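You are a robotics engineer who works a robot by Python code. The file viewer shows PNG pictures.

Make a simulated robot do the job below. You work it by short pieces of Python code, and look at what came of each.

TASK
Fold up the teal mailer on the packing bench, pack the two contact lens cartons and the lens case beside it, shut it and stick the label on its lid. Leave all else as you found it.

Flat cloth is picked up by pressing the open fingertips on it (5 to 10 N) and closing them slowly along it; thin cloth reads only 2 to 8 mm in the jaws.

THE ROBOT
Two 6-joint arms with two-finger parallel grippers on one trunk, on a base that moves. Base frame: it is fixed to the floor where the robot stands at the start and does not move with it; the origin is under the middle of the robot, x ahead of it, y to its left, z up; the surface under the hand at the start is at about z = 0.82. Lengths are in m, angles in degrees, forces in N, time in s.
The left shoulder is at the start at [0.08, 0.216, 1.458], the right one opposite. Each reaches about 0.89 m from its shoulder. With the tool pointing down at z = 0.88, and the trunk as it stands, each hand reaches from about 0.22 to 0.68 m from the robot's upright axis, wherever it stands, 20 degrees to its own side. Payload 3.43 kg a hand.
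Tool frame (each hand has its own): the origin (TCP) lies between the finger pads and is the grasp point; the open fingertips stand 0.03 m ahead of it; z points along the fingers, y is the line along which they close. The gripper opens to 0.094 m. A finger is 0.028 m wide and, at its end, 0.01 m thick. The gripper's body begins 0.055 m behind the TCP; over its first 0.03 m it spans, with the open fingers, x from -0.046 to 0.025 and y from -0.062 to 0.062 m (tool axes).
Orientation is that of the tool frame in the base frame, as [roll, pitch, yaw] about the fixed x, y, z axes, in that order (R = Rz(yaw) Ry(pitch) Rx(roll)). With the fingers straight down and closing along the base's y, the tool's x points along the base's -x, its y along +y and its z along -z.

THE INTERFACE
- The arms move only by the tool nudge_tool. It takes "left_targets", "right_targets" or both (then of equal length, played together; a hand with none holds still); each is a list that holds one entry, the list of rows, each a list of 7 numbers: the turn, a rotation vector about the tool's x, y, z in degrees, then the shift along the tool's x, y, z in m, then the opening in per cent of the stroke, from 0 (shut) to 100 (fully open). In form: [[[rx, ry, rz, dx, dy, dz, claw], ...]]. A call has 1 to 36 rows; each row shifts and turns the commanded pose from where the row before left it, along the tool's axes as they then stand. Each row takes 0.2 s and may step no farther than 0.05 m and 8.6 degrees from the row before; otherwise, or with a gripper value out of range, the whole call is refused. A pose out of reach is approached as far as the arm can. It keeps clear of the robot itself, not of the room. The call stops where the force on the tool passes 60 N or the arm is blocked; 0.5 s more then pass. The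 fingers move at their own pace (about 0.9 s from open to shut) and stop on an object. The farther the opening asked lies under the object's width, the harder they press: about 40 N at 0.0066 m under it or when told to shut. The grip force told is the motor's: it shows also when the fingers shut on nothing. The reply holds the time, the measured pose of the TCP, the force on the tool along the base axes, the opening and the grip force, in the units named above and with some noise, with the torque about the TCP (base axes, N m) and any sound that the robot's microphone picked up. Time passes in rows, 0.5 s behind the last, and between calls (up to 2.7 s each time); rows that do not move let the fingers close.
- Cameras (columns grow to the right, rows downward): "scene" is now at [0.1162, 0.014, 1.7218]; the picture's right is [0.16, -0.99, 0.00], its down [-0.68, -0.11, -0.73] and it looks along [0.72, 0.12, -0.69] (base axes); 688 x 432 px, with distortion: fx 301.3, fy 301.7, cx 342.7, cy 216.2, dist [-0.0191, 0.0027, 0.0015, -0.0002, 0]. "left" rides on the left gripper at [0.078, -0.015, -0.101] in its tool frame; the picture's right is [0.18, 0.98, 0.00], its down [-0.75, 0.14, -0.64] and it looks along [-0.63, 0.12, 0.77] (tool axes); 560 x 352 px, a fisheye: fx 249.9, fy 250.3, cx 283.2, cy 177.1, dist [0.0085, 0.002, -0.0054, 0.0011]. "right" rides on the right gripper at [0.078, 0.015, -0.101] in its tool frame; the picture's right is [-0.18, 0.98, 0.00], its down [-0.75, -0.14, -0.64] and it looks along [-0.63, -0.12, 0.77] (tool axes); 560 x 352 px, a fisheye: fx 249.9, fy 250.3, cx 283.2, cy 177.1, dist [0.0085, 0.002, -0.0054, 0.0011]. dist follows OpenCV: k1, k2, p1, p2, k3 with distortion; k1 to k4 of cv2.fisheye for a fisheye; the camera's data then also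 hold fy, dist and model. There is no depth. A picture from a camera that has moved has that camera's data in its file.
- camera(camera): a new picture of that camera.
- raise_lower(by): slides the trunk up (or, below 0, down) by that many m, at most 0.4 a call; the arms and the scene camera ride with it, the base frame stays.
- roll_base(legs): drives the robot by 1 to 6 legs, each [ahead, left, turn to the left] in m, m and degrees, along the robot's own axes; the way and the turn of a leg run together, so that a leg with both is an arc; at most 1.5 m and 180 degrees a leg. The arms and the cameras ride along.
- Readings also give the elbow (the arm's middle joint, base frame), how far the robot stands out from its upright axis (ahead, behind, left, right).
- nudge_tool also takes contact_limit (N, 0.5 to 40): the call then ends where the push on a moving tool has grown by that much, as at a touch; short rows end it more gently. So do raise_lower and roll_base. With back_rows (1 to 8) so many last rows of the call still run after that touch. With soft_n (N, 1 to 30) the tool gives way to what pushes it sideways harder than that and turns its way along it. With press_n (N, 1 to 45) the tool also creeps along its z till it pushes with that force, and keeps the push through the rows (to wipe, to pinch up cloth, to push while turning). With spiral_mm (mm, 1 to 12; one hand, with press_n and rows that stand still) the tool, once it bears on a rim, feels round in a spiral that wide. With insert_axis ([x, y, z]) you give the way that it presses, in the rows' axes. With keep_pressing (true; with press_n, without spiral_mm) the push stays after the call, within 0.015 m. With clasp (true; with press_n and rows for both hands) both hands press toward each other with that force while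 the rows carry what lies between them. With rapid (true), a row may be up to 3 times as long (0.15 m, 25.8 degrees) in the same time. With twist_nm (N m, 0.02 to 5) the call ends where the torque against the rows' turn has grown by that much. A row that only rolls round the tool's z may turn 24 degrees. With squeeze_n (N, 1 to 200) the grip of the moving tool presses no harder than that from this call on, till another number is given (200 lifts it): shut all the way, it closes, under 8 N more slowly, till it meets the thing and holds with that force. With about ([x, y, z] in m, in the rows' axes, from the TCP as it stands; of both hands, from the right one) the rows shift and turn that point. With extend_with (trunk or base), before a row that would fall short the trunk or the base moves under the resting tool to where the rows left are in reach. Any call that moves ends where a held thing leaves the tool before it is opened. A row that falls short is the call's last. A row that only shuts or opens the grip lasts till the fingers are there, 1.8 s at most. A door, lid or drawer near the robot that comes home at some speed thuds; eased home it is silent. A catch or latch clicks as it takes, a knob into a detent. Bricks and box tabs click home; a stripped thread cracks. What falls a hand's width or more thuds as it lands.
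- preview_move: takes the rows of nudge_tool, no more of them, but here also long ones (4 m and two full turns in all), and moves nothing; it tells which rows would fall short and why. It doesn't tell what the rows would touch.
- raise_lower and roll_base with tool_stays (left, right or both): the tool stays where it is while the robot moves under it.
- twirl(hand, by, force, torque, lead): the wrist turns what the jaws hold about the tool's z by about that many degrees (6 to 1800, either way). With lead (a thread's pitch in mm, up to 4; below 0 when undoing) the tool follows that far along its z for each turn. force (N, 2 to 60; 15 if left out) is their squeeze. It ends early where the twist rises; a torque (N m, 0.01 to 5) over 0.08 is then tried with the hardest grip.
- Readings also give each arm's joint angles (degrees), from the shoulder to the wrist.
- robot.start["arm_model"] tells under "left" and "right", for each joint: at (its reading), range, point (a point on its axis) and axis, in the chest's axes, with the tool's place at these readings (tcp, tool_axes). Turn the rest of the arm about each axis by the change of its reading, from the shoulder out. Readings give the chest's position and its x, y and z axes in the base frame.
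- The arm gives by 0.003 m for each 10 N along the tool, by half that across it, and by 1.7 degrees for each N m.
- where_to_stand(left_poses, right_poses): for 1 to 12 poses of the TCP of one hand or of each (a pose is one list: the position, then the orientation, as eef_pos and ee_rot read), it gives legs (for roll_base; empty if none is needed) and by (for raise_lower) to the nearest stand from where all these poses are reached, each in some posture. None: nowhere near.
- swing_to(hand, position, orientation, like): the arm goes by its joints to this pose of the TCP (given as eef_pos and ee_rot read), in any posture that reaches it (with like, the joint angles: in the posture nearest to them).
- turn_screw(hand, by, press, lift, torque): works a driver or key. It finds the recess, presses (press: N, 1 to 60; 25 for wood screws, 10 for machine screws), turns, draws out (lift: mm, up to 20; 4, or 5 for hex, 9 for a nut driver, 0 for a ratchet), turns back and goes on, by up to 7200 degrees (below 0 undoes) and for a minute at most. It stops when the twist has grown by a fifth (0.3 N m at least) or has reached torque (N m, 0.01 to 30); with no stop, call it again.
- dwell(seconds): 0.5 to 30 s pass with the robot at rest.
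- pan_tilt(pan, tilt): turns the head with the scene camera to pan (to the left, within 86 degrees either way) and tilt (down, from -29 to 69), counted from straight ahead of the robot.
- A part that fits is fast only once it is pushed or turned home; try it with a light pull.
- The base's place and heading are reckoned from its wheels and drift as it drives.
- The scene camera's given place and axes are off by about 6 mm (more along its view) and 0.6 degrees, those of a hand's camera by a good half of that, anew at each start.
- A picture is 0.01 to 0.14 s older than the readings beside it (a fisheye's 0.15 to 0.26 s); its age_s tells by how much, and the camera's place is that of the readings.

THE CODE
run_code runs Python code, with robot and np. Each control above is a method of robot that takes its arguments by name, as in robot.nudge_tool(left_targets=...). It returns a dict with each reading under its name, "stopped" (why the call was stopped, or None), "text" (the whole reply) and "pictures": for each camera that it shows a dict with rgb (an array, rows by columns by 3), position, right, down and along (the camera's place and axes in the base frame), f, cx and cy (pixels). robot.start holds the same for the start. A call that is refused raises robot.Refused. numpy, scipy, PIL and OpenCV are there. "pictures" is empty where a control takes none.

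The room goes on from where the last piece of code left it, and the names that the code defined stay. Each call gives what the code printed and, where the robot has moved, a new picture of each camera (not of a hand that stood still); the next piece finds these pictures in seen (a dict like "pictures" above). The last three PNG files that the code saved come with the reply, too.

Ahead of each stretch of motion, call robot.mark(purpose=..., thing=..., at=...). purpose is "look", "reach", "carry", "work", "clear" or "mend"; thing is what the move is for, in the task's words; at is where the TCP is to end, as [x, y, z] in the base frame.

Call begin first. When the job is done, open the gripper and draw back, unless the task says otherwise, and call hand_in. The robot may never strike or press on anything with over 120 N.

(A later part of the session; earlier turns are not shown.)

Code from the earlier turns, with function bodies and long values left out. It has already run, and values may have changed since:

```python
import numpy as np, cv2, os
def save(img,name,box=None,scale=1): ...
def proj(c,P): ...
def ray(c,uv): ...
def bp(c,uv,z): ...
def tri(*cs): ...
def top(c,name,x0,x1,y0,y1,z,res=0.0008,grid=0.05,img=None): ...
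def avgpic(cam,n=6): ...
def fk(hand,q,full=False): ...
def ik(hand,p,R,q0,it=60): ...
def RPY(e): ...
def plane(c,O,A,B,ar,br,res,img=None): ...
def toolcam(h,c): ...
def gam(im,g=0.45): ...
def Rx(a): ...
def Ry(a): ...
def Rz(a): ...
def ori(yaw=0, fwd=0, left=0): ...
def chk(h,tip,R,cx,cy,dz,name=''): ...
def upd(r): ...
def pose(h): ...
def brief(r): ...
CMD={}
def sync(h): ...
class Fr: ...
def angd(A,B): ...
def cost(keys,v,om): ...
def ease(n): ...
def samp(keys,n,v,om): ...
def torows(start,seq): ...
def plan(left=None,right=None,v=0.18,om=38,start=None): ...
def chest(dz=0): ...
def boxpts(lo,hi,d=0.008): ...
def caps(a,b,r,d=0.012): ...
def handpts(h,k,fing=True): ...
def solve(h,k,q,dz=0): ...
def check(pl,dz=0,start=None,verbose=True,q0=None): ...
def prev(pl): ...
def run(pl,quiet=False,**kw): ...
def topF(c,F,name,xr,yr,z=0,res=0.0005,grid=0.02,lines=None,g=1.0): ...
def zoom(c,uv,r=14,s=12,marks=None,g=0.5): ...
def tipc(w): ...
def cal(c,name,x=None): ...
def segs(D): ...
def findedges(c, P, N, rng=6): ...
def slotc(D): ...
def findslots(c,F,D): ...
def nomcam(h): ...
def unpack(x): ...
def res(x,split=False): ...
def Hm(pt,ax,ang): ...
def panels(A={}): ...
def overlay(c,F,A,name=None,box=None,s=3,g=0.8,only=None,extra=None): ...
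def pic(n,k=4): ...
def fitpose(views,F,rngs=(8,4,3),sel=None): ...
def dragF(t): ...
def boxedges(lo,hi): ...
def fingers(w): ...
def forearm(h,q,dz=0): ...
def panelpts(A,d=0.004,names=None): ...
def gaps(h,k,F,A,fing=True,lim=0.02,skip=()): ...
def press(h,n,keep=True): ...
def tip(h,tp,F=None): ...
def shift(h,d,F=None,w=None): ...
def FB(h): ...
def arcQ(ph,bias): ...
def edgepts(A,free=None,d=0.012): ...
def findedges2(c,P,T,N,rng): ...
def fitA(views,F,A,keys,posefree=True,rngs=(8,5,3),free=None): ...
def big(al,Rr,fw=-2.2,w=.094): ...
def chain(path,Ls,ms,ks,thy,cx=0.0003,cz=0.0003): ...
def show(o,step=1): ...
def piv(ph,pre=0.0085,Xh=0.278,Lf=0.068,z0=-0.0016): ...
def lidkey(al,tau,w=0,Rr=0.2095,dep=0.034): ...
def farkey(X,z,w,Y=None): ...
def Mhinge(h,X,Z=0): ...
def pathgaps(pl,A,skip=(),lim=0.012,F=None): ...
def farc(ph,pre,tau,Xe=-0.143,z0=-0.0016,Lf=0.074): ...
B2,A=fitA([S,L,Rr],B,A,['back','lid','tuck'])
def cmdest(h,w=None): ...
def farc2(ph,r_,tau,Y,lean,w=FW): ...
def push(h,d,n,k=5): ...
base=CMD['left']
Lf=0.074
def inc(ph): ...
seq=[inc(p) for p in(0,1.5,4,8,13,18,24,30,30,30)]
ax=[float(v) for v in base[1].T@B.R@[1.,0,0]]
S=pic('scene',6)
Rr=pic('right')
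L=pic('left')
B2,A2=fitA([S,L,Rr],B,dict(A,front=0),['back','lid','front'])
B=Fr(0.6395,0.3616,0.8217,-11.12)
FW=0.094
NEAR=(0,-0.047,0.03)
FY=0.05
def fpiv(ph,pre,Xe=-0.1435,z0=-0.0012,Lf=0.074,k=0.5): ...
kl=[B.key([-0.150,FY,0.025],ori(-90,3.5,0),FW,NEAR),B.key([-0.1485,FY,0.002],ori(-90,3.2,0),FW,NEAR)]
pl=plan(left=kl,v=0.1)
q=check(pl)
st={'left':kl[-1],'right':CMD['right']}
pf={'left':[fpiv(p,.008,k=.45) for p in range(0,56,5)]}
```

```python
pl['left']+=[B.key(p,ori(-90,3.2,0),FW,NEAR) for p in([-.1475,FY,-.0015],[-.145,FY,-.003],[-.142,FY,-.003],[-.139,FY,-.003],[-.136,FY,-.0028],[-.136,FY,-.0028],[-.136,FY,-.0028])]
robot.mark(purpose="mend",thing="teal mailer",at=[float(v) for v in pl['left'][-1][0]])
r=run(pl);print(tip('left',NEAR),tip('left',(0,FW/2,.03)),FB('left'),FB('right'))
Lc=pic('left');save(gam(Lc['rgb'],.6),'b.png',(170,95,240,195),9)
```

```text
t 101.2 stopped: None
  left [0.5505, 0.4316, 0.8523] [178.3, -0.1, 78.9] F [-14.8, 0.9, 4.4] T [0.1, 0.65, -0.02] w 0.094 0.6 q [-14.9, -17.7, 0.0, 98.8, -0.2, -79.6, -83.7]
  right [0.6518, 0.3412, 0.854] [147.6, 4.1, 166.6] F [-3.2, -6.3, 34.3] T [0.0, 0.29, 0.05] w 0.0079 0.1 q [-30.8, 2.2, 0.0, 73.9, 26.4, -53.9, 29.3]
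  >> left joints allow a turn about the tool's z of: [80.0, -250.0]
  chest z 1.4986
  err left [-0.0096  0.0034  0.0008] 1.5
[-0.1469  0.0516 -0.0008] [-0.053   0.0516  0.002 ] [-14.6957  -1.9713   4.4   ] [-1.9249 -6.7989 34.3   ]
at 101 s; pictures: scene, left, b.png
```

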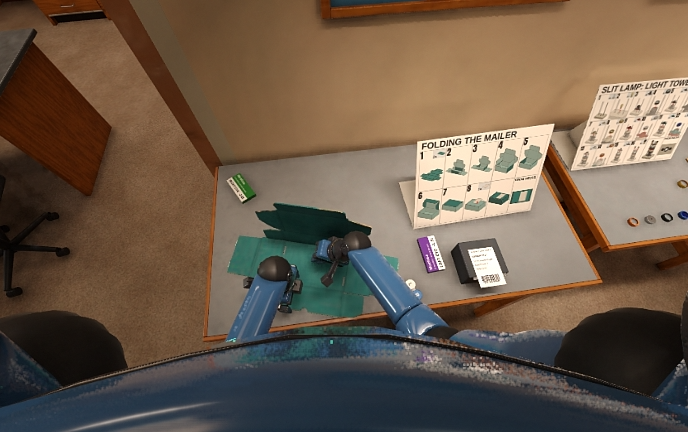

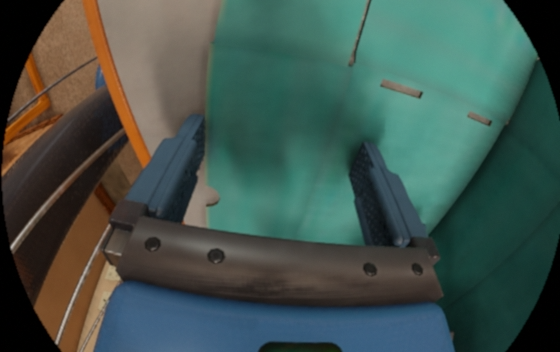

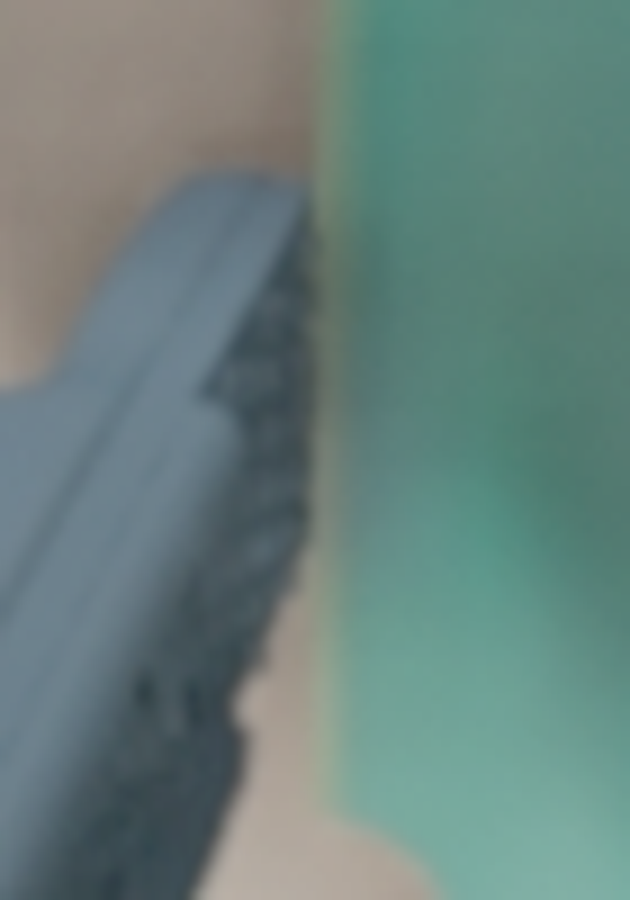

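```python
def fpiv(ph,pre=0.009,Lf=0.0772,k=0.5):
    a=np.radians(ph);return B.key([-0.0697+0.003-(Lf-pre)*np.cos(a),FY,-0.0012+(Lf-pre*.65)*np.sin(a)],ori(-90,3.2-k*ph,0),FW,NEAR)
seq=[fpiv(p) for p in(0,2,5,9,13,17,20,20,20)]
robot.mark(purpose="work",thing="teal mailer",at=[float(v) for v in fpiv(44)[0]])
r=run({'left':seq});print(tip('left',NEAR),FB('left'),FB('right'),Mhinge('left',-.0697))
```

```text
t 103.1 stopped: None
  left [0.5615, 0.4298, 0.8699] [-171.7, 0.0, 78.6] F [-13.5, 4.8, 1.7] T [0.11, 0.39, -0.15] w 0.094 0.2 q [-13.8, -11.3, 0.0, 96.2, 0.8, -93.5, -85.2]
  right [0.6521, 0.3414, 0.8541] [147.8, 4.2, 166.3] F [-2.5, -7.1, 34.3] T [-0.06, 0.28, 0.0] w 0.0078 0.1 q [-30.9, 2.2, 0.0, 74.0, 26.2, -53.7, 29.5]
  >> left joints allow a turn about the tool's z of: [80.0, -250.0]
  chest z 1.498
  err left [-0.0086  0.0036  0.0008] 1.53
[-0.1405  0.0521  0.0253] [-14.1723   2.1062   1.7   ] [-1.0837 -7.4489 34.3   ] -0.245
at 103 s; pictures: scene, left
```

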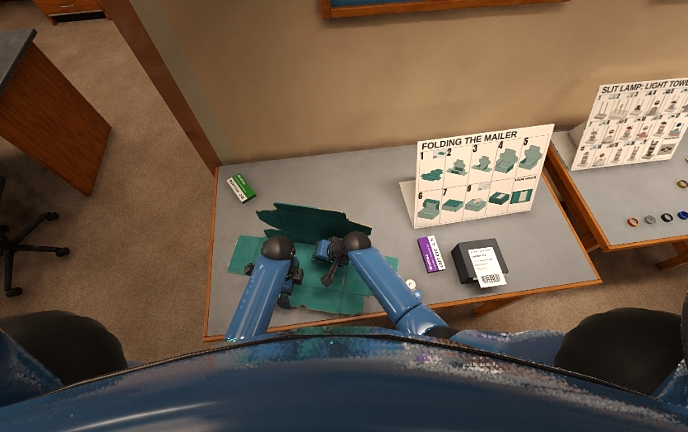

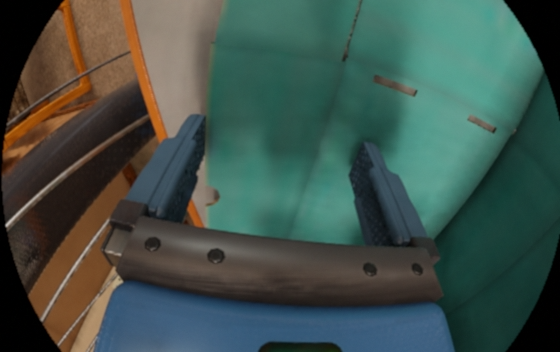

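```python
seq=[fpiv(p,0.009,k=0.5) for p in(23,28,33,38,42,45)];seq+=[seq[-1]]*8
pf={'left':seq};check(pf);pathgaps(pf,A,skip=('front',),lim=0.03)
r=run(pf);print(tip('left',NEAR),FB('left'),FB('right'),Mhinge('left',-.0697))
```

```text
rows 14 hand gap (np.float64(0.021), 5) body z {'left': (np.float64(0.098), 0)} unreach [] dq {'left': 3} q end {'left': array([ -13.,   -1.,    0.,   87.,    2., -105.,  -86.])}
  gaps left {'floor': (0.012, 0), 'tuck': (0.005, 5)}
t 106.0 stopped: None
  left [0.5837, 0.4234, 0.8869] [-159.1, 0.0, 78.9] F [-11.2, 4.5, 7.4] T [0.07, 0.58, -0.21] w 0.094 0.0 q [-12.8, -1.2, 0.0, 87.2, 1.5, -107.0, -85.8]
  right [0.6521, 0.3413, 0.8541] [147.5, 4.2, 166.5] F [-1.5, -7.0, 33.8] T [-0.04, 0.26, -0.03] w 0.0075 0.1 q [-30.9, 2.2, 0.0, 73.9, 26.3, -53.7, 29.4]
  >> left joints allow a turn about the tool's z of: [80.0, -250.0]
  chest z 1.498
  err left [-0.0059  0.001   0.0032] 1.6
[-0.1213  0.0499  0.0539] [-11.8576   2.2554   7.4   ] [-0.1218 -7.1579 33.8   ] -0.213
at 106 s; pictures: scene, left
```

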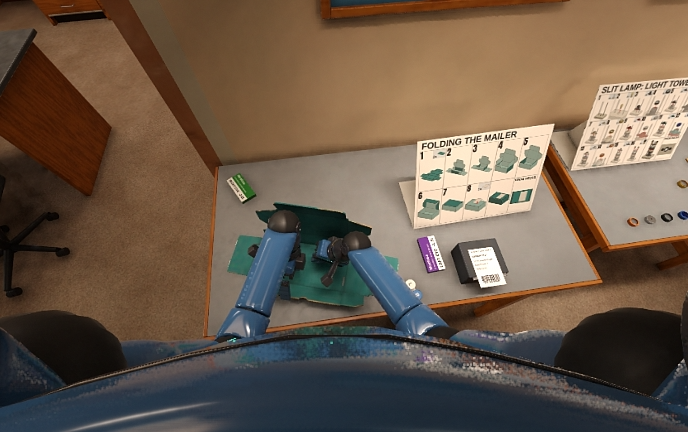

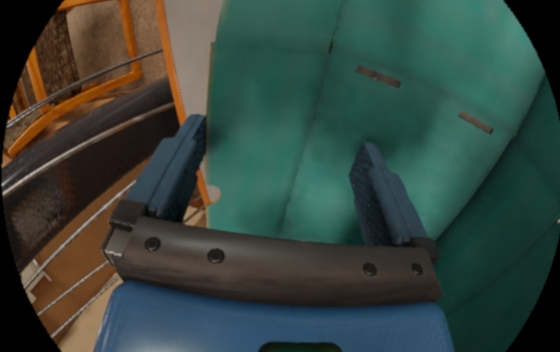

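```python
def nk(X,z,tau,Y,lean,w): return B.key([X,Y,z],ori(-90,tau,-lean),w,(0,-w/2,.03))
ks=[nk(-.130,.056,-15,.052,0,.094),nk(-.150,.048,0,.062,4,.085),nk(-.158,.030,14,.074,8,.07),nk(-.150,.012,25,.08,10,.06)]
pl=plan(left=ks,v=0.09,om=32);check(pl);pathgaps(pl,dict(A,front=28),lim=0.01)
robot.mark(purpose="reach",thing="teal mailer",at=[float(v) for v in ks[-1][0]])
r=run(pl);print(tip('left',(0,-.03,.03)))
```

```text
rows 9 hand gap (np.float64(0.029), 0) body z {'left': (np.float64(0.076), 8)} unreach [] dq {'left': 8} q end {'left': array([  12.,  -34.,    0.,  108.,   21.,  -56., -118.])}
  gaps left {}
t 109.0 stopped: None
  left [0.5258, 0.476, 0.8732] [155.1, 9.9, 79.1] F [-0.2, 1.9, -0.1] T [-0.05, -0.01, 0.02] w 0.0599 0.0 q [12.8, -33.9, 0.0, 108.4, 21.1, -56.1, -118.1]
  right [0.6528, 0.3408, 0.8529] [147.7, 3.9, 166.6] F [-5.8, -5.4, 36.7] T [-0.01, 0.38, 0.04] w 0.0074 0.1 q [-30.9, 2.1, 0.0, 74.1, 26.4, -54.0, 29.4]
  >> left joints allow a turn about the tool's z of: [50.0, -290.0]
  chest z 1.4977
  err left [0.0025 0.003  0.0002] 0.25
[-0.1482  0.0834  0.0123]
at 109 s; pictures: scene, left
```

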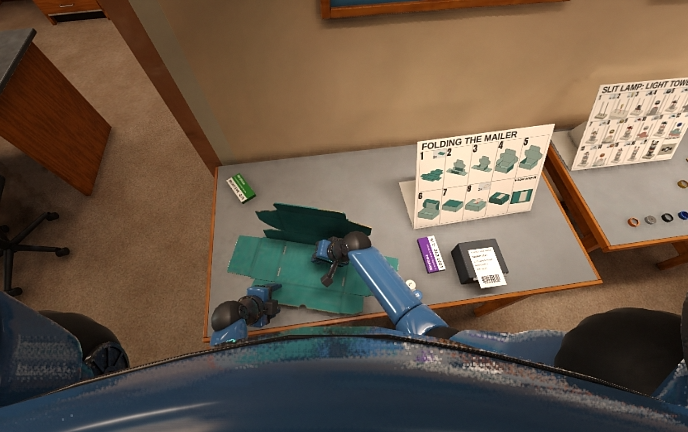

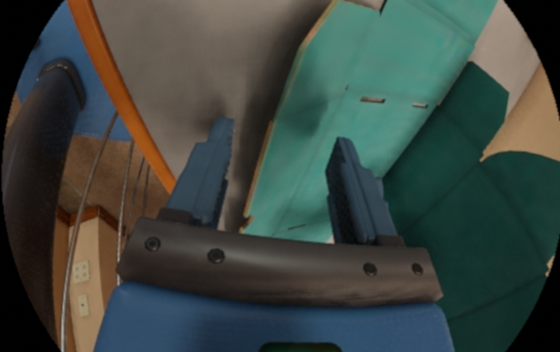

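```python
S=pic('scene',6);Rr=pic('right');L=pic('left')
for f0 in(15,30): B2,A2=fitA([S,L,Rr],B,dict(A,front=f0),['back','lid','front'])
overlay(L,B2,A2,'a.png',None,2.4)
```

```text
n [61, 26, 33] rms 0.61 Fr(0.6397,0.3627,0.8217,-11.63) {'back': 89.0, 'lid': 1.7, 'front': 25.5}
n [62, 21, 33] rms 0.62 Fr(0.6399,0.3626,0.8217,-11.61) {'back': 89.0, 'lid': 1.6, 'front': 24.9}
at 109 s; pictures: a.png
```

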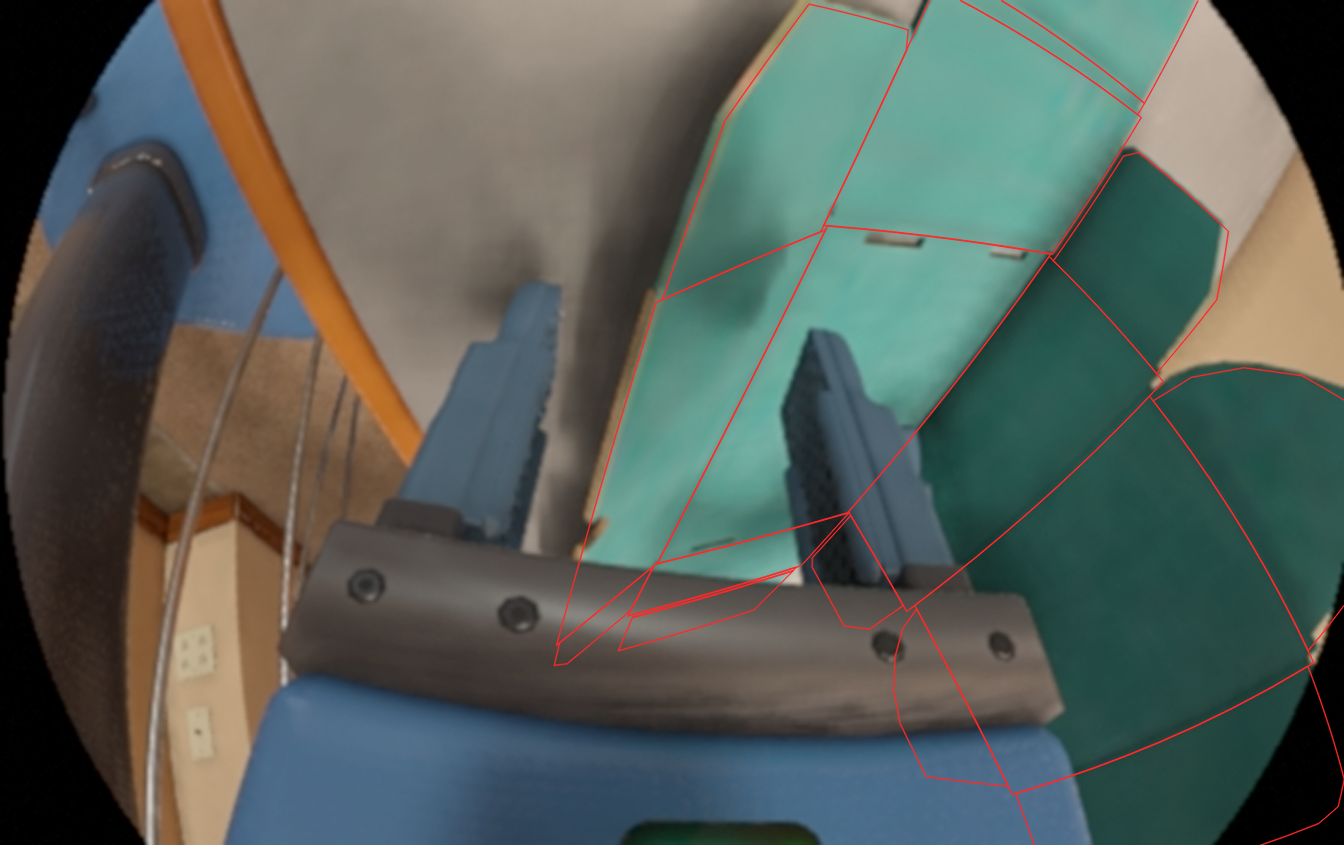

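```python
B=Fr(0.6398,0.3626,0.8217,-11.6);A=dict(back=89,lid=2,tuck=8);sync('left');CMD['left'][2]=0.06
def fq(ph,tau=25,dep=0.015):
    a=np.radians(ph);u=np.array([-np.cos(a),np.sin(a)]);n=np.array([-np.sin(a),-np.cos(a)]);t=np.radians(max(tau,90-ph) if False else tau)
    e=np.array([-.0695,0])+0.075*u+0.002*n
    Q=e-dep*np.array([-np.sin(t),np.cos(t)]) if ph<90-tau else e-dep*u
    return nk(Q[0],Q[1],tau,.078,10,.06)
ks=[fq(p,25 if p<70 else 25-(p-70)*.1) for p in list(range(25,121,8))+[123]]
pl=plan(left=ks,v=0.075);check(pl);pathgaps(pl,A,skip=('front',),lim=0.02);cmdest('right');print(gaps('right',CMD['right'],B,dict(A,front=123),lim=0.03))
robot.mark(purpose="work",thing="teal mailer",at=[float(v) for v in ks[-1][0]])
r=run(pl);print(FB('left'),Mhinge('left',-.0695))
r=upd(robot.dwell(seconds=3));print(FB('left'),Mhinge('left',-.0695))
L=pic('left');B2,A2=fitA([L],B,dict(A,front=122),['front'],posefree=False);overlay(L,B,A2,'a.png',None,2.4)
```

```text
rows 10 hand gap (np.float64(0.071), 6) body z {'left': (np.float64(0.079), 0)} unreach [] dq {'left': 3} q end {'left': array([   1.,  -16.,    0.,  106.,   14.,  -72., -101.])}
  gaps left {'feL': (0.016, 0)}
{'floor': 0.0, 'back': 0.011, 'front': 0.016, 'lid': 0.012, 'feR': 0.017, 'dR': 0.015}
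t 111.3 stopped: None
  left [0.6344, 0.4484, 0.9115] [161.0, 10.1, 78.6] F [-4.2, 1.2, 0.1] T [0.08, 0.16, 0.03] w 0.0605 2.0 q [1.0, -16.2, 0.0, 105.9, 13.3, -72.8, -100.4]
  right [0.6528, 0.3408, 0.853] [147.7, 3.9, 166.6] F [-3.5, -7.0, 35.7] T [0.01, 0.31, 0.03] w 0.0074 0.0 q [-30.9, 2.2, 0.0, 74.1, 26.4, -54.0, 29.3]
  >> left joints allow a turn about the tool's z of: [70.0, -270.0]
  chest z 1.4977
  err left [-0.0025 -0.0012  0.0006] 0.7
[-4.3555  0.331   0.1   ] -0.223
[-3.6549  1.3936 -0.3   ] -0.157
n [13] rms 0.97 Fr(0.6398,0.3626,0.8217,-11.60) {'front': 122.0}
at 114 s; pictures: scene, left, a.png
```

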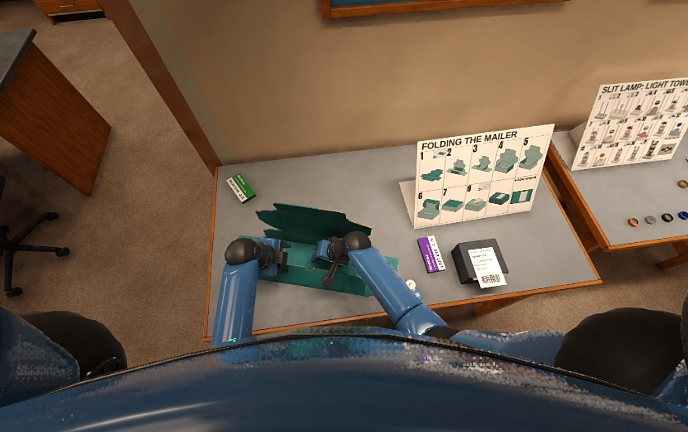

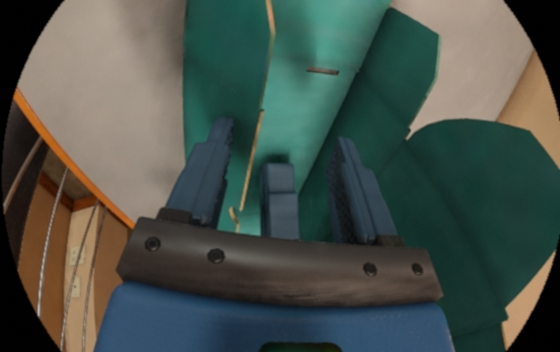

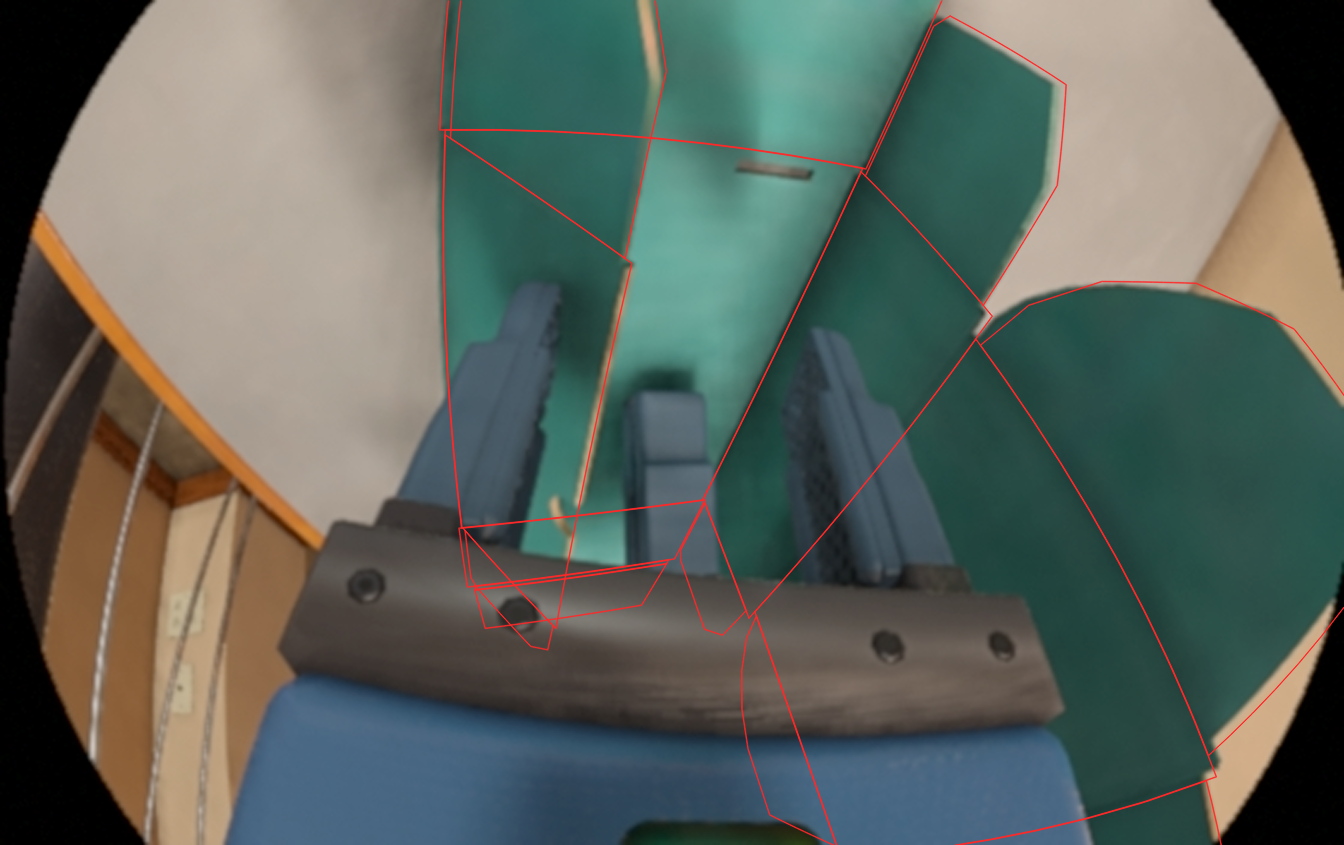

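```python
ks=[fq(108,21),fq(95,19),nk(-.082,.045,16,.105,20,.06),nk(-.088,.030,12,.14,32,.06)]
pl=plan(left=ks,v=0.09);check(pl);pathgaps(pl,dict(A,front=88),lim=0.012)
robot.mark(purpose="reach",thing="teal mailer",at=[float(v) for v in ks[-1][0]])
r=run(pl)
```

```text
rows 8 hand gap (np.float64(0.071), 1) body z {'left': (np.float64(0.082), 7)} unreach [] dq {'left': 6} q end {'left': array([  31.,   -7.,    0.,   89.,   32.,  -93., -128.])}
  gaps left {'front': (0.001, 2), 'feL': (0.004, 2)}
t 116.4 stopped: None
  left [0.6082, 0.53, 0.8817] [168.0, 32.2, 78.4] F [-0.3, 1.1, -0.1] T [0.0, -0.01, 0.02] w 0.0598 0.0 q [31.0, -7.3, 0.0, 88.8, 32.2, -93.2, -128.2]
  right [0.6529, 0.3408, 0.8529] [147.7, 3.9, 166.6] F [-4.1, -5.6, 36.3] T [0.03, 0.33, 0.05] w 0.0074 0.0 q [-30.9, 2.2, 0.0, 74.0, 26.5, -54.0, 29.3]
  >> left joints allow a turn about the tool's z of: [40.0, -300.0]
  chest z 1.4977
  err left [ 0.     -0.0013 -0.0002] 0.2
at 116 s; pictures: scene, left
```

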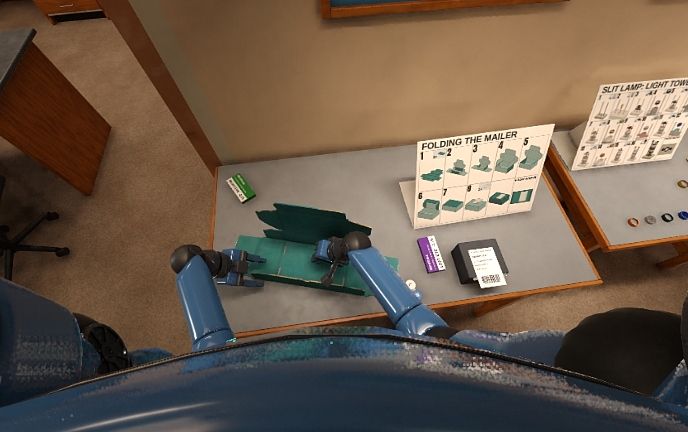

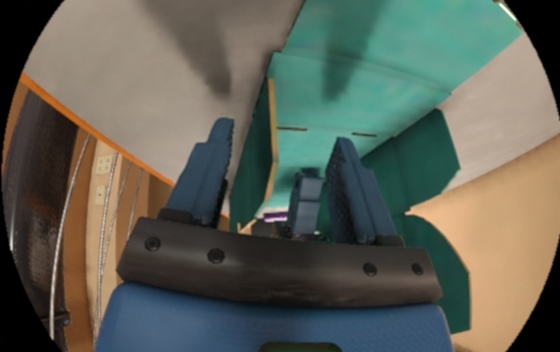

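```python
S=pic('scene',6);Rr=pic('right');L=pic('left')
for f0 in(80,90): B2,A2=fitA([S,L,Rr],B,dict(A,front=f0),['back','lid','front'])
overlay(L,B2,A2,'a.png',None,2.4);overlay(S,B2,A2,'c.png',(200,180,440,345),5.5)
```

```text
n [32, 42, 29] rms 0.67 Fr(0.6383,0.3618,0.8217,-11.56) {'back': 88.0, 'lid': 3.0, 'front': 89.0}
n [33, 42, 29] rms 0.7 Fr(0.6384,0.3618,0.8217,-11.51) {'back': 88.0, 'lid': 3.2, 'front': 87.3}
at 116 s; pictures: a.png, c.png
```

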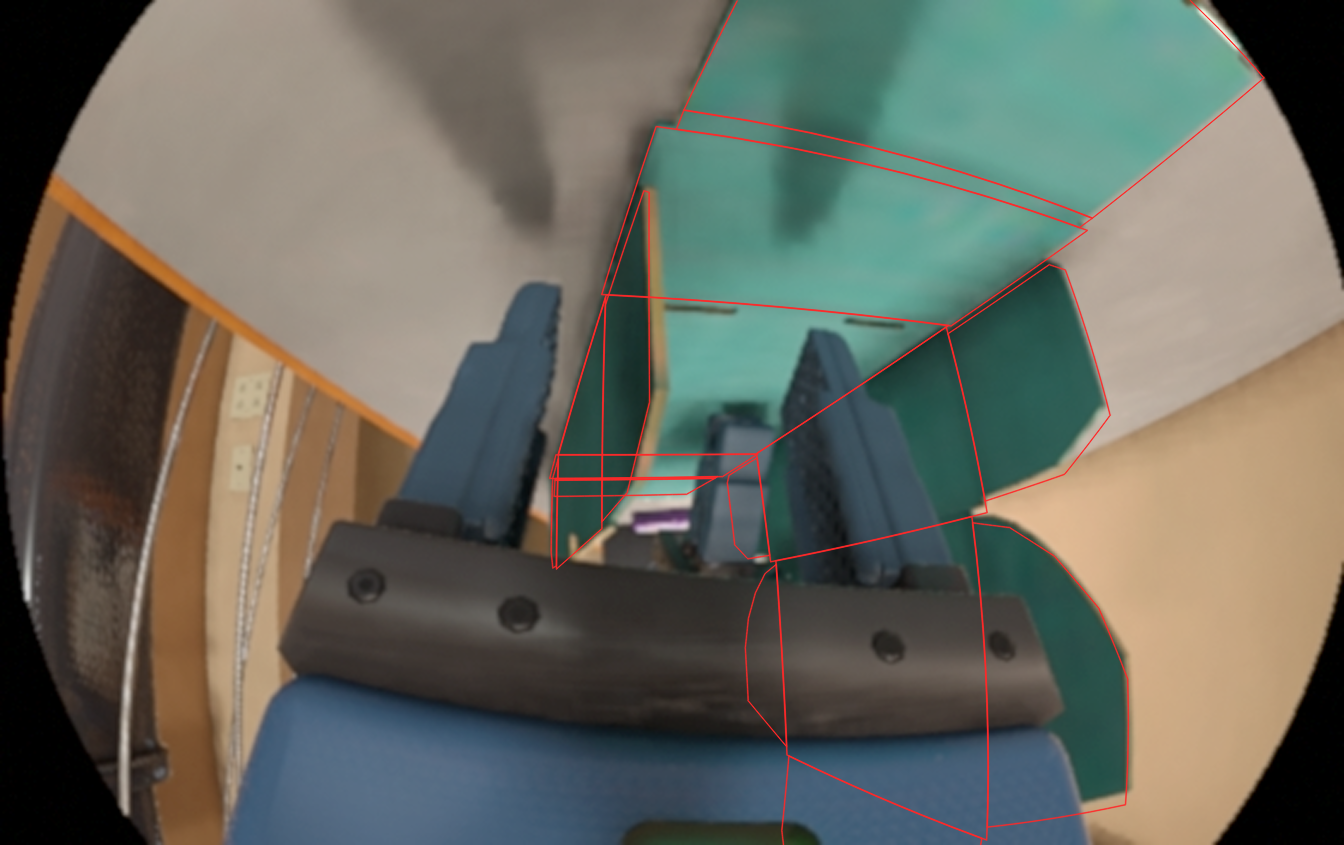

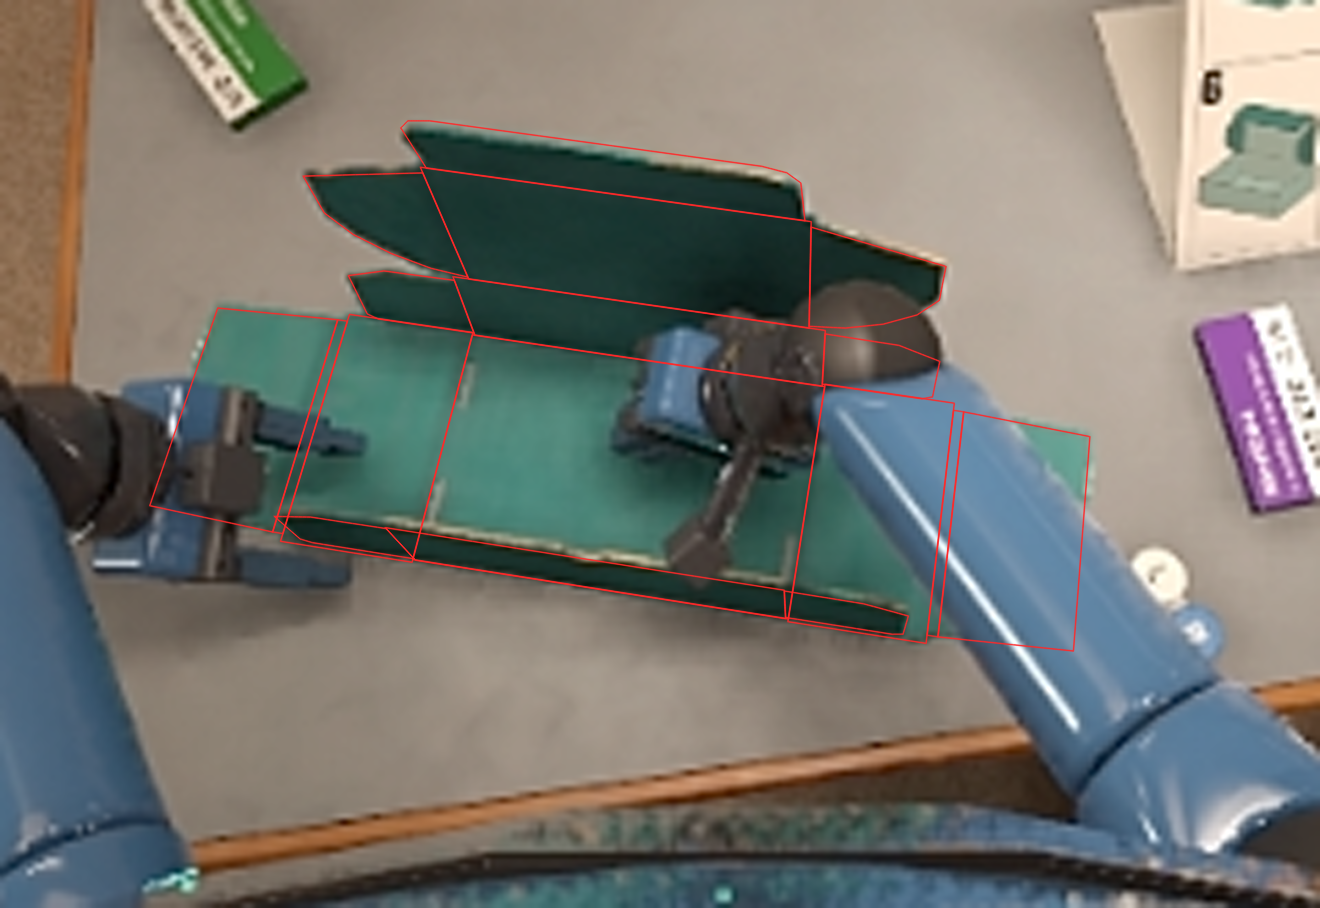

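```python
B=Fr(0.6390,0.3620,0.8217,-11.55);A=dict(back=88,lid=3,tuck=10,front=89);sync('left');CMD['left'][2]=0.06
def eark(side,fb,psi,r_,w,fwd,lean=40,z=0.03,off=0.002):
    # side +1 left, -1 right; fb -1 front ear, +1 back ear
    a=np.radians(psi);X=fb*(0.069-r_*np.sin(a)+off*np.cos(a));Y=side*(0.1045+r_*np.cos(a)+off*np.sin(a))
    return earp(side,fb,X,Y,w,fwd,lean,z)
def earp(side,fb,X,Y,w,fwd,lean=40,z=0.03):
    return B.key([X,Y,z],ori(-90*side,fwd,-lean*side),w,(-0.014,fb*side*w/2,.03))
def earplan(side):
    f=[earp(side,-1,-.078,side*.147,.055,8)]+[eark(side,-1,p,.043,.045,8) for p in list(range(0,111,10))+[113]]
    b=[earp(side,-1,-.025,side*.135,.045,6,z=.032),earp(side,1,.045,side*.185,.045,3,43,.036),earp(side,1,.081,side*.183,.045,2,45,.036),earp(side,1,.078,side*.150,.045,2,45,.033)]
    b2=[eark(side,1,p,.045,.045,2+p*.05,45-p*.04) for p in list(range(0,111,10))+[115]]
    return f,b,b2
f,b,b2=earplan(1)
p1=plan(left=f,v=0.085);q=check(p1);pathgaps(p1,A,skip=('feL',),lim=0.015)
st={'left':f[-1],'right':CMD['right']};p2=plan(left=b,v=0.14,start=st);q=check(p2,0,st,q0=q);pathgaps(p2,dict(A,feL=70),skip=('feL',),lim=0.015)
st={'left':b[-1],'right':CMD['right']};p3=plan(left=b2,v=0.085,start=st);q=check(p3,0,st,q0=q);pathgaps(p3,dict(A,feL=70),skip=('beL',),lim=0.015)
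```

```text
rows 8 hand gap (np.float64(0.087), 7) body z {'left': (np.float64(0.052), 1)} unreach [] dq {'left': 10} q end {'left': array([  22.,    2.,    0.,   74.,   38.,  -91., -123.])}
  gaps left {'oL': (0.011, 4), 'floor': (0.012, 7)}
rows 7 hand gap (np.float64(0.101), 0) body z {'left': (np.float64(0.04), 6)} unreach [] dq {'left': 16} q end {'left': array([  24.,   26.,    0.,   36.,   38.,  -89., -132.])}
  gaps left {'oL': (0.012, 6), 'sL': (0.013, 5), 'iL': (0.014, 5), 'beL': (0.006, 6)}
rows 7 hand gap (np.float64(0.078), 6) body z {'left': (np.float64(0.038), 0)} unreach [] dq {'left': 9} q end {'left': array([  20.,    3.,    0.,   71.,   39.,  -89., -122.])}
  gaps left {'oL': (0.007, 5), 'feL': (0.0, 4), 'floor': (0.006, 6)}
at 116 s; pictures: none, as the robot has not moved
```

```python
p1=plan(left=f,v=0.07);p1['left']+=[p1['left'][-1]]*2
robot.mark(purpose="work",thing="teal mailer",at=[float(v) for v in f[-1][0]])
r=run(p1);print(FB('left'))
La=pic('left',2)
robot.mark(purpose="reach",thing="teal mailer",at=[float(v) for v in b[-1][0]])
r=run(plan(left=b,v=0.12))
```

```text
t 118.9 stopped: None
  left [0.654, 0.4842, 0.8673] [172.1, 39.4, 78.4] F [0.7, 1.2, 1.4] T [0.0, 0.05, -0.01] w 0.0446 0.1 q [21.7, 1.5, 0.0, 74.3, 37.7, -90.9, -122.6]
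  right [0.6529, 0.3408, 0.8529] [147.7, 3.9, 166.6] F [-5.4, -6.3, 36.3] T [-0.01, 0.37, 0.07] w 0.0075 0.1 q [-30.9, 2.2, 0.0, 74.1, 26.4, -54.1, 29.3]
  >> left joints allow a turn about the tool's z of: [50.0, -290.0]
  chest z 1.4977
  err left [ 0.001   0.0012 -0.0006] 0.62
[0.4456 1.3159 1.4   ]
t 121.6 stopped: None
  left [0.7279, 0.5285, 0.8654] [178.2, 44.9, 78.6] F [0.2, 0.5, -0.2] T [-0.04, -0.02, 0.01] w 0.0445 0.1 q [24.2, 26.9, 0.0, 34.5, 37.4, -88.8, -132.7]
  right [0.6529, 0.3408, 0.8529] [147.5, 3.9, 166.5] F [-5.1, -5.5, 35.8] T [0.01, 0.35, 0.1] w 0.0074 0.1 q [-30.9, 2.3, 0.0, 73.5, 26.6, -53.7, 29.1]
  >> left joints allow a turn about the tool's z of: [40.0, -300.0]
  chest z 1.4997
  err left [-0.0006  0.0005 -0.    ] 0.17
at 122 s; pictures: scene, left
```

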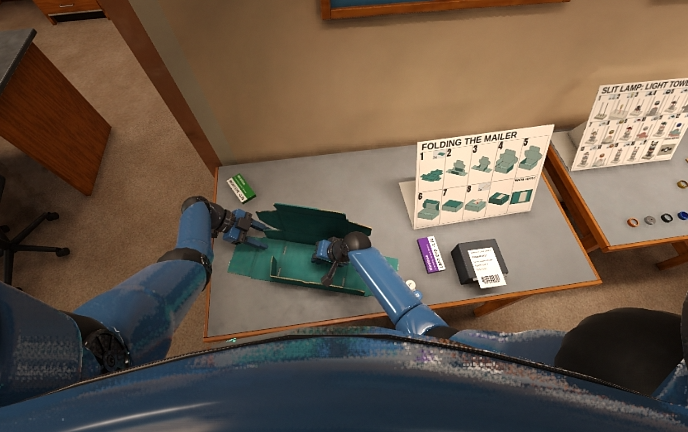

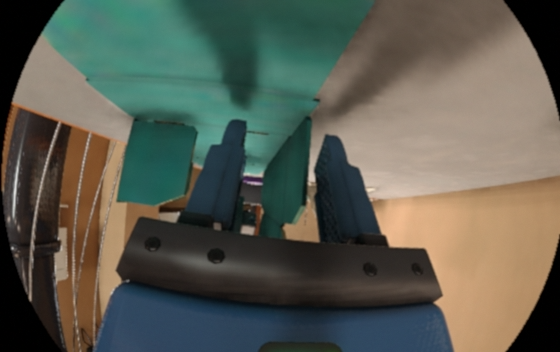

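```python
S=pic('scene',6);Rr=pic('right');L=pic('left')
overlay(S,B,dict(A,feL=70),'c.png',(200,180,440,345),5.5);overlay(L,B,dict(A,feL=70),'a.png',None,2.4);overlay(La,B,dict(A,feL=112),'b.png',None,2.4)
```

```text
at 122 s; pictures: c.png, a.png, b.png
```

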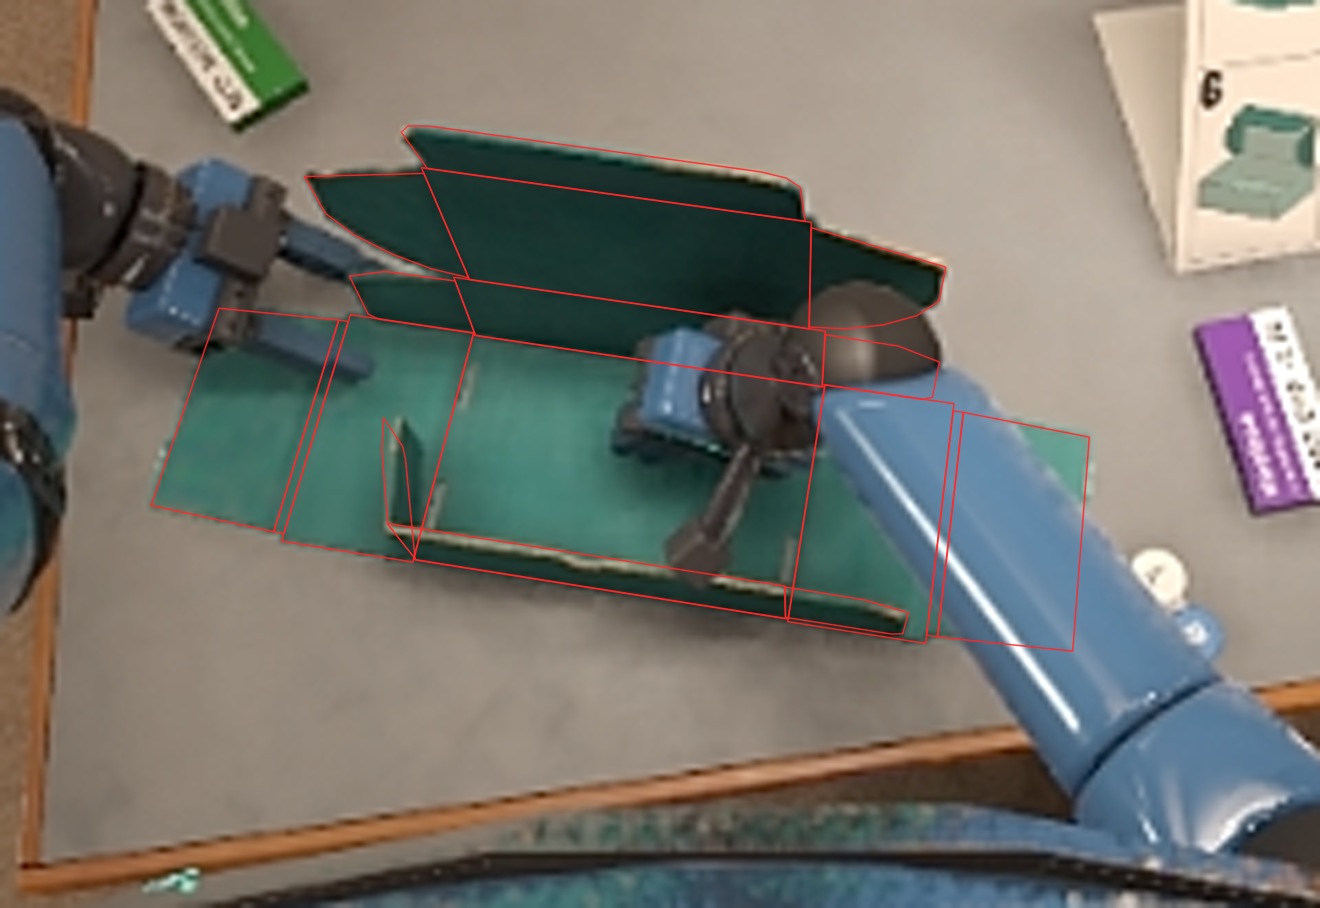

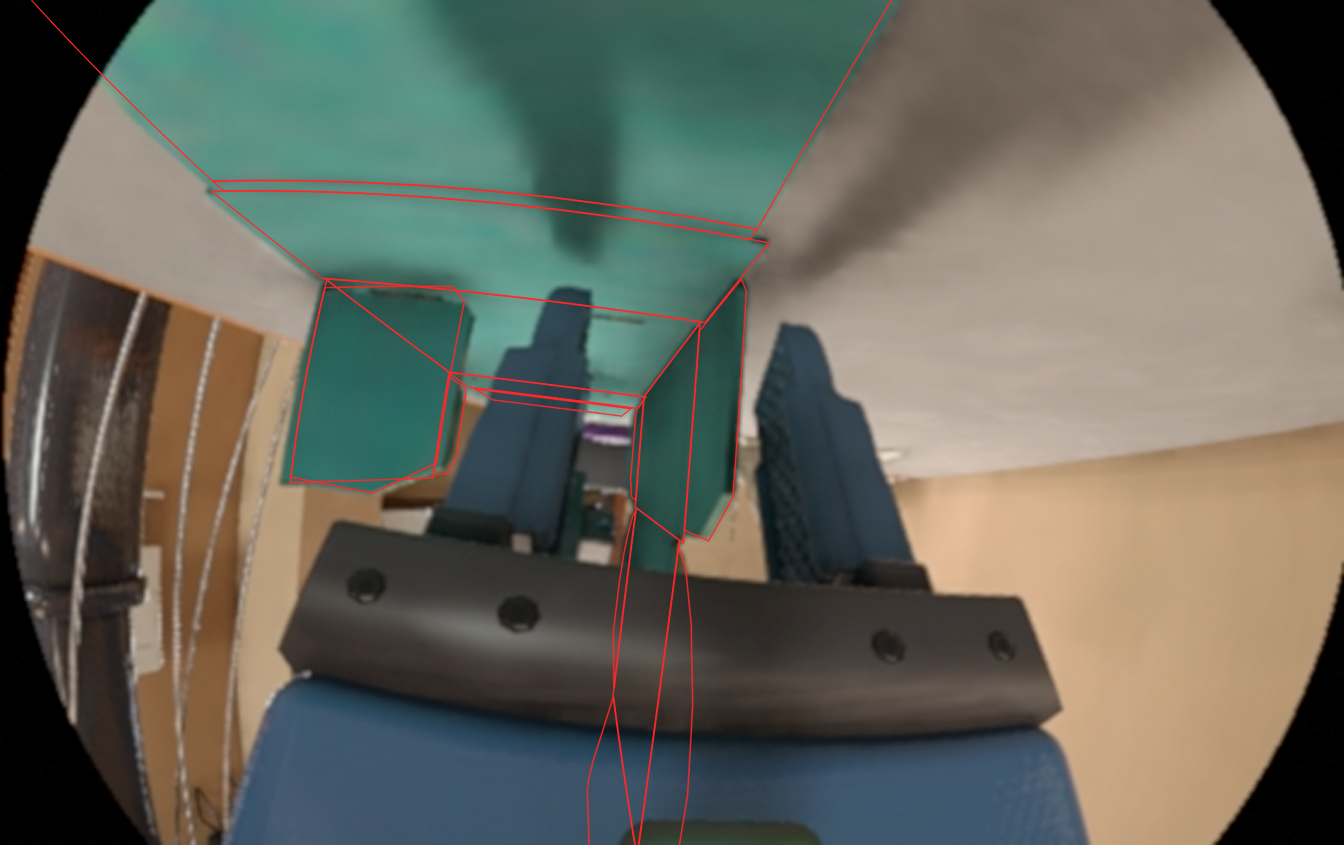

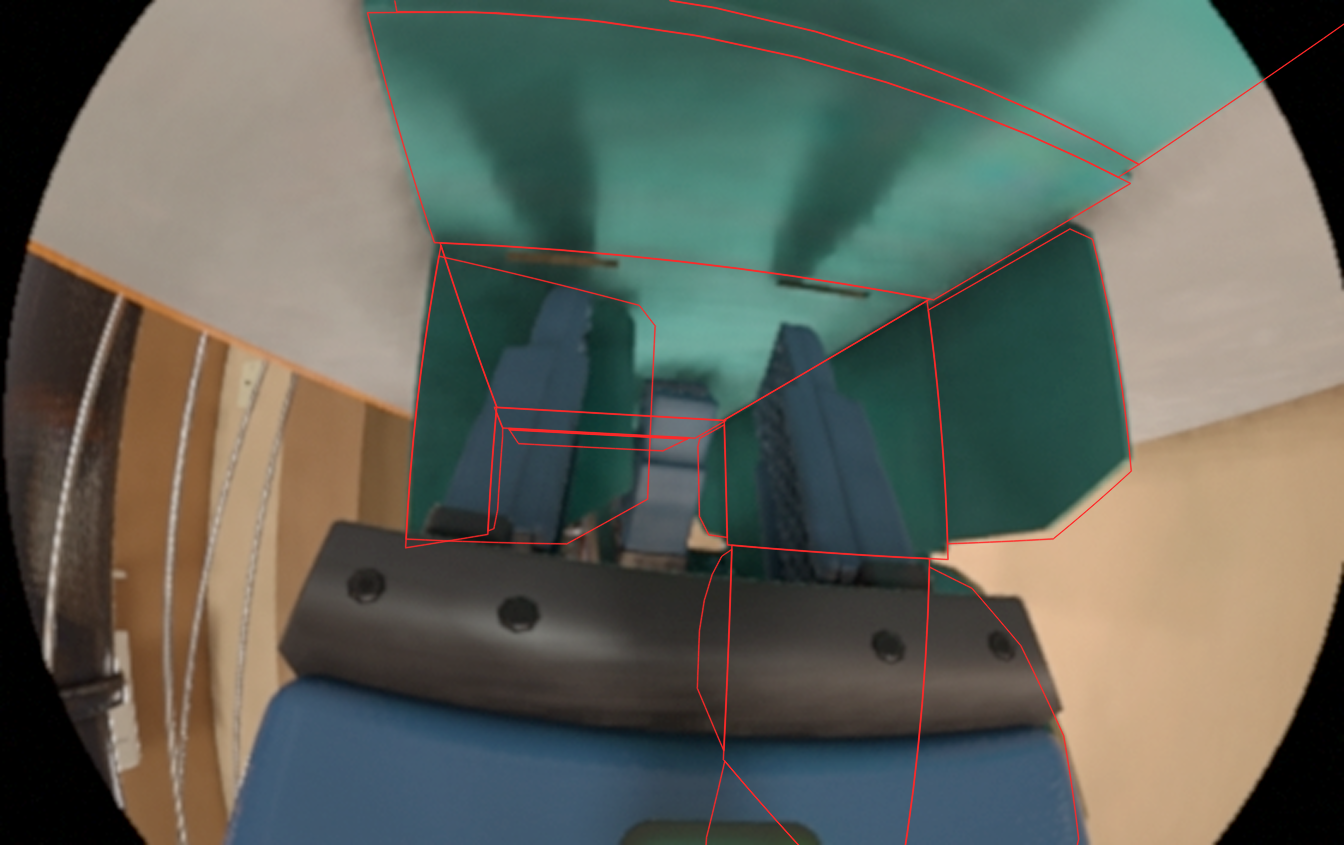

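```python
b2=[eark(1,1,p,.045,.045 if p<70 else .045-(p-70)*.0003,2+p*.05,45-p*.04) for p in list(range(0,111,10))+[116]]
p3=plan(left=b2,v=0.07);p3['left']+=[p3['left'][-1]]*3;check(p3)
robot.mark(purpose="work",thing="teal mailer",at=[float(v) for v in b2[-1][0]])
r=run(p3);print(FB('left'))
La=pic('left',2);overlay(La,B,dict(A,feL=106,beL=116),'b.png',None,2.4)
```

```text
rows 12 hand gap (np.float64(0.076), 8) body z {'left': (np.float64(0.038), 0)} unreach [] dq {'left': 7} q end {'left': array([  20.,    4.,    0.,   69.,   39.,  -88., -122.])}
t 124.0 stopped: None
  left [0.6705, 0.4751, 0.864] [172.2, 40.4, 78.4] F [0.2, 0.9, 1.5] T [-0.03, -0.02, 0.03] w 0.0313 0.2 q [19.8, 4.5, 0.0, 69.3, 38.8, -88.7, -122.2]
  right [0.6529, 0.3409, 0.8529] [147.5, 3.9, 166.5] F [-5.3, -6.3, 37.0] T [0.03, 0.35, 0.06] w 0.0074 0.0 q [-30.9, 2.3, 0.0, 73.5, 26.6, -53.6, 29.1]
  >> left joints allow a turn about the tool's z of: [50.0, -290.0]
  chest z 1.4997
  err left [0.0005 0.0019 0.0003] 0.06
[0.0157 0.9218 1.5   ]
at 124 s; pictures: scene, left, b.png
```

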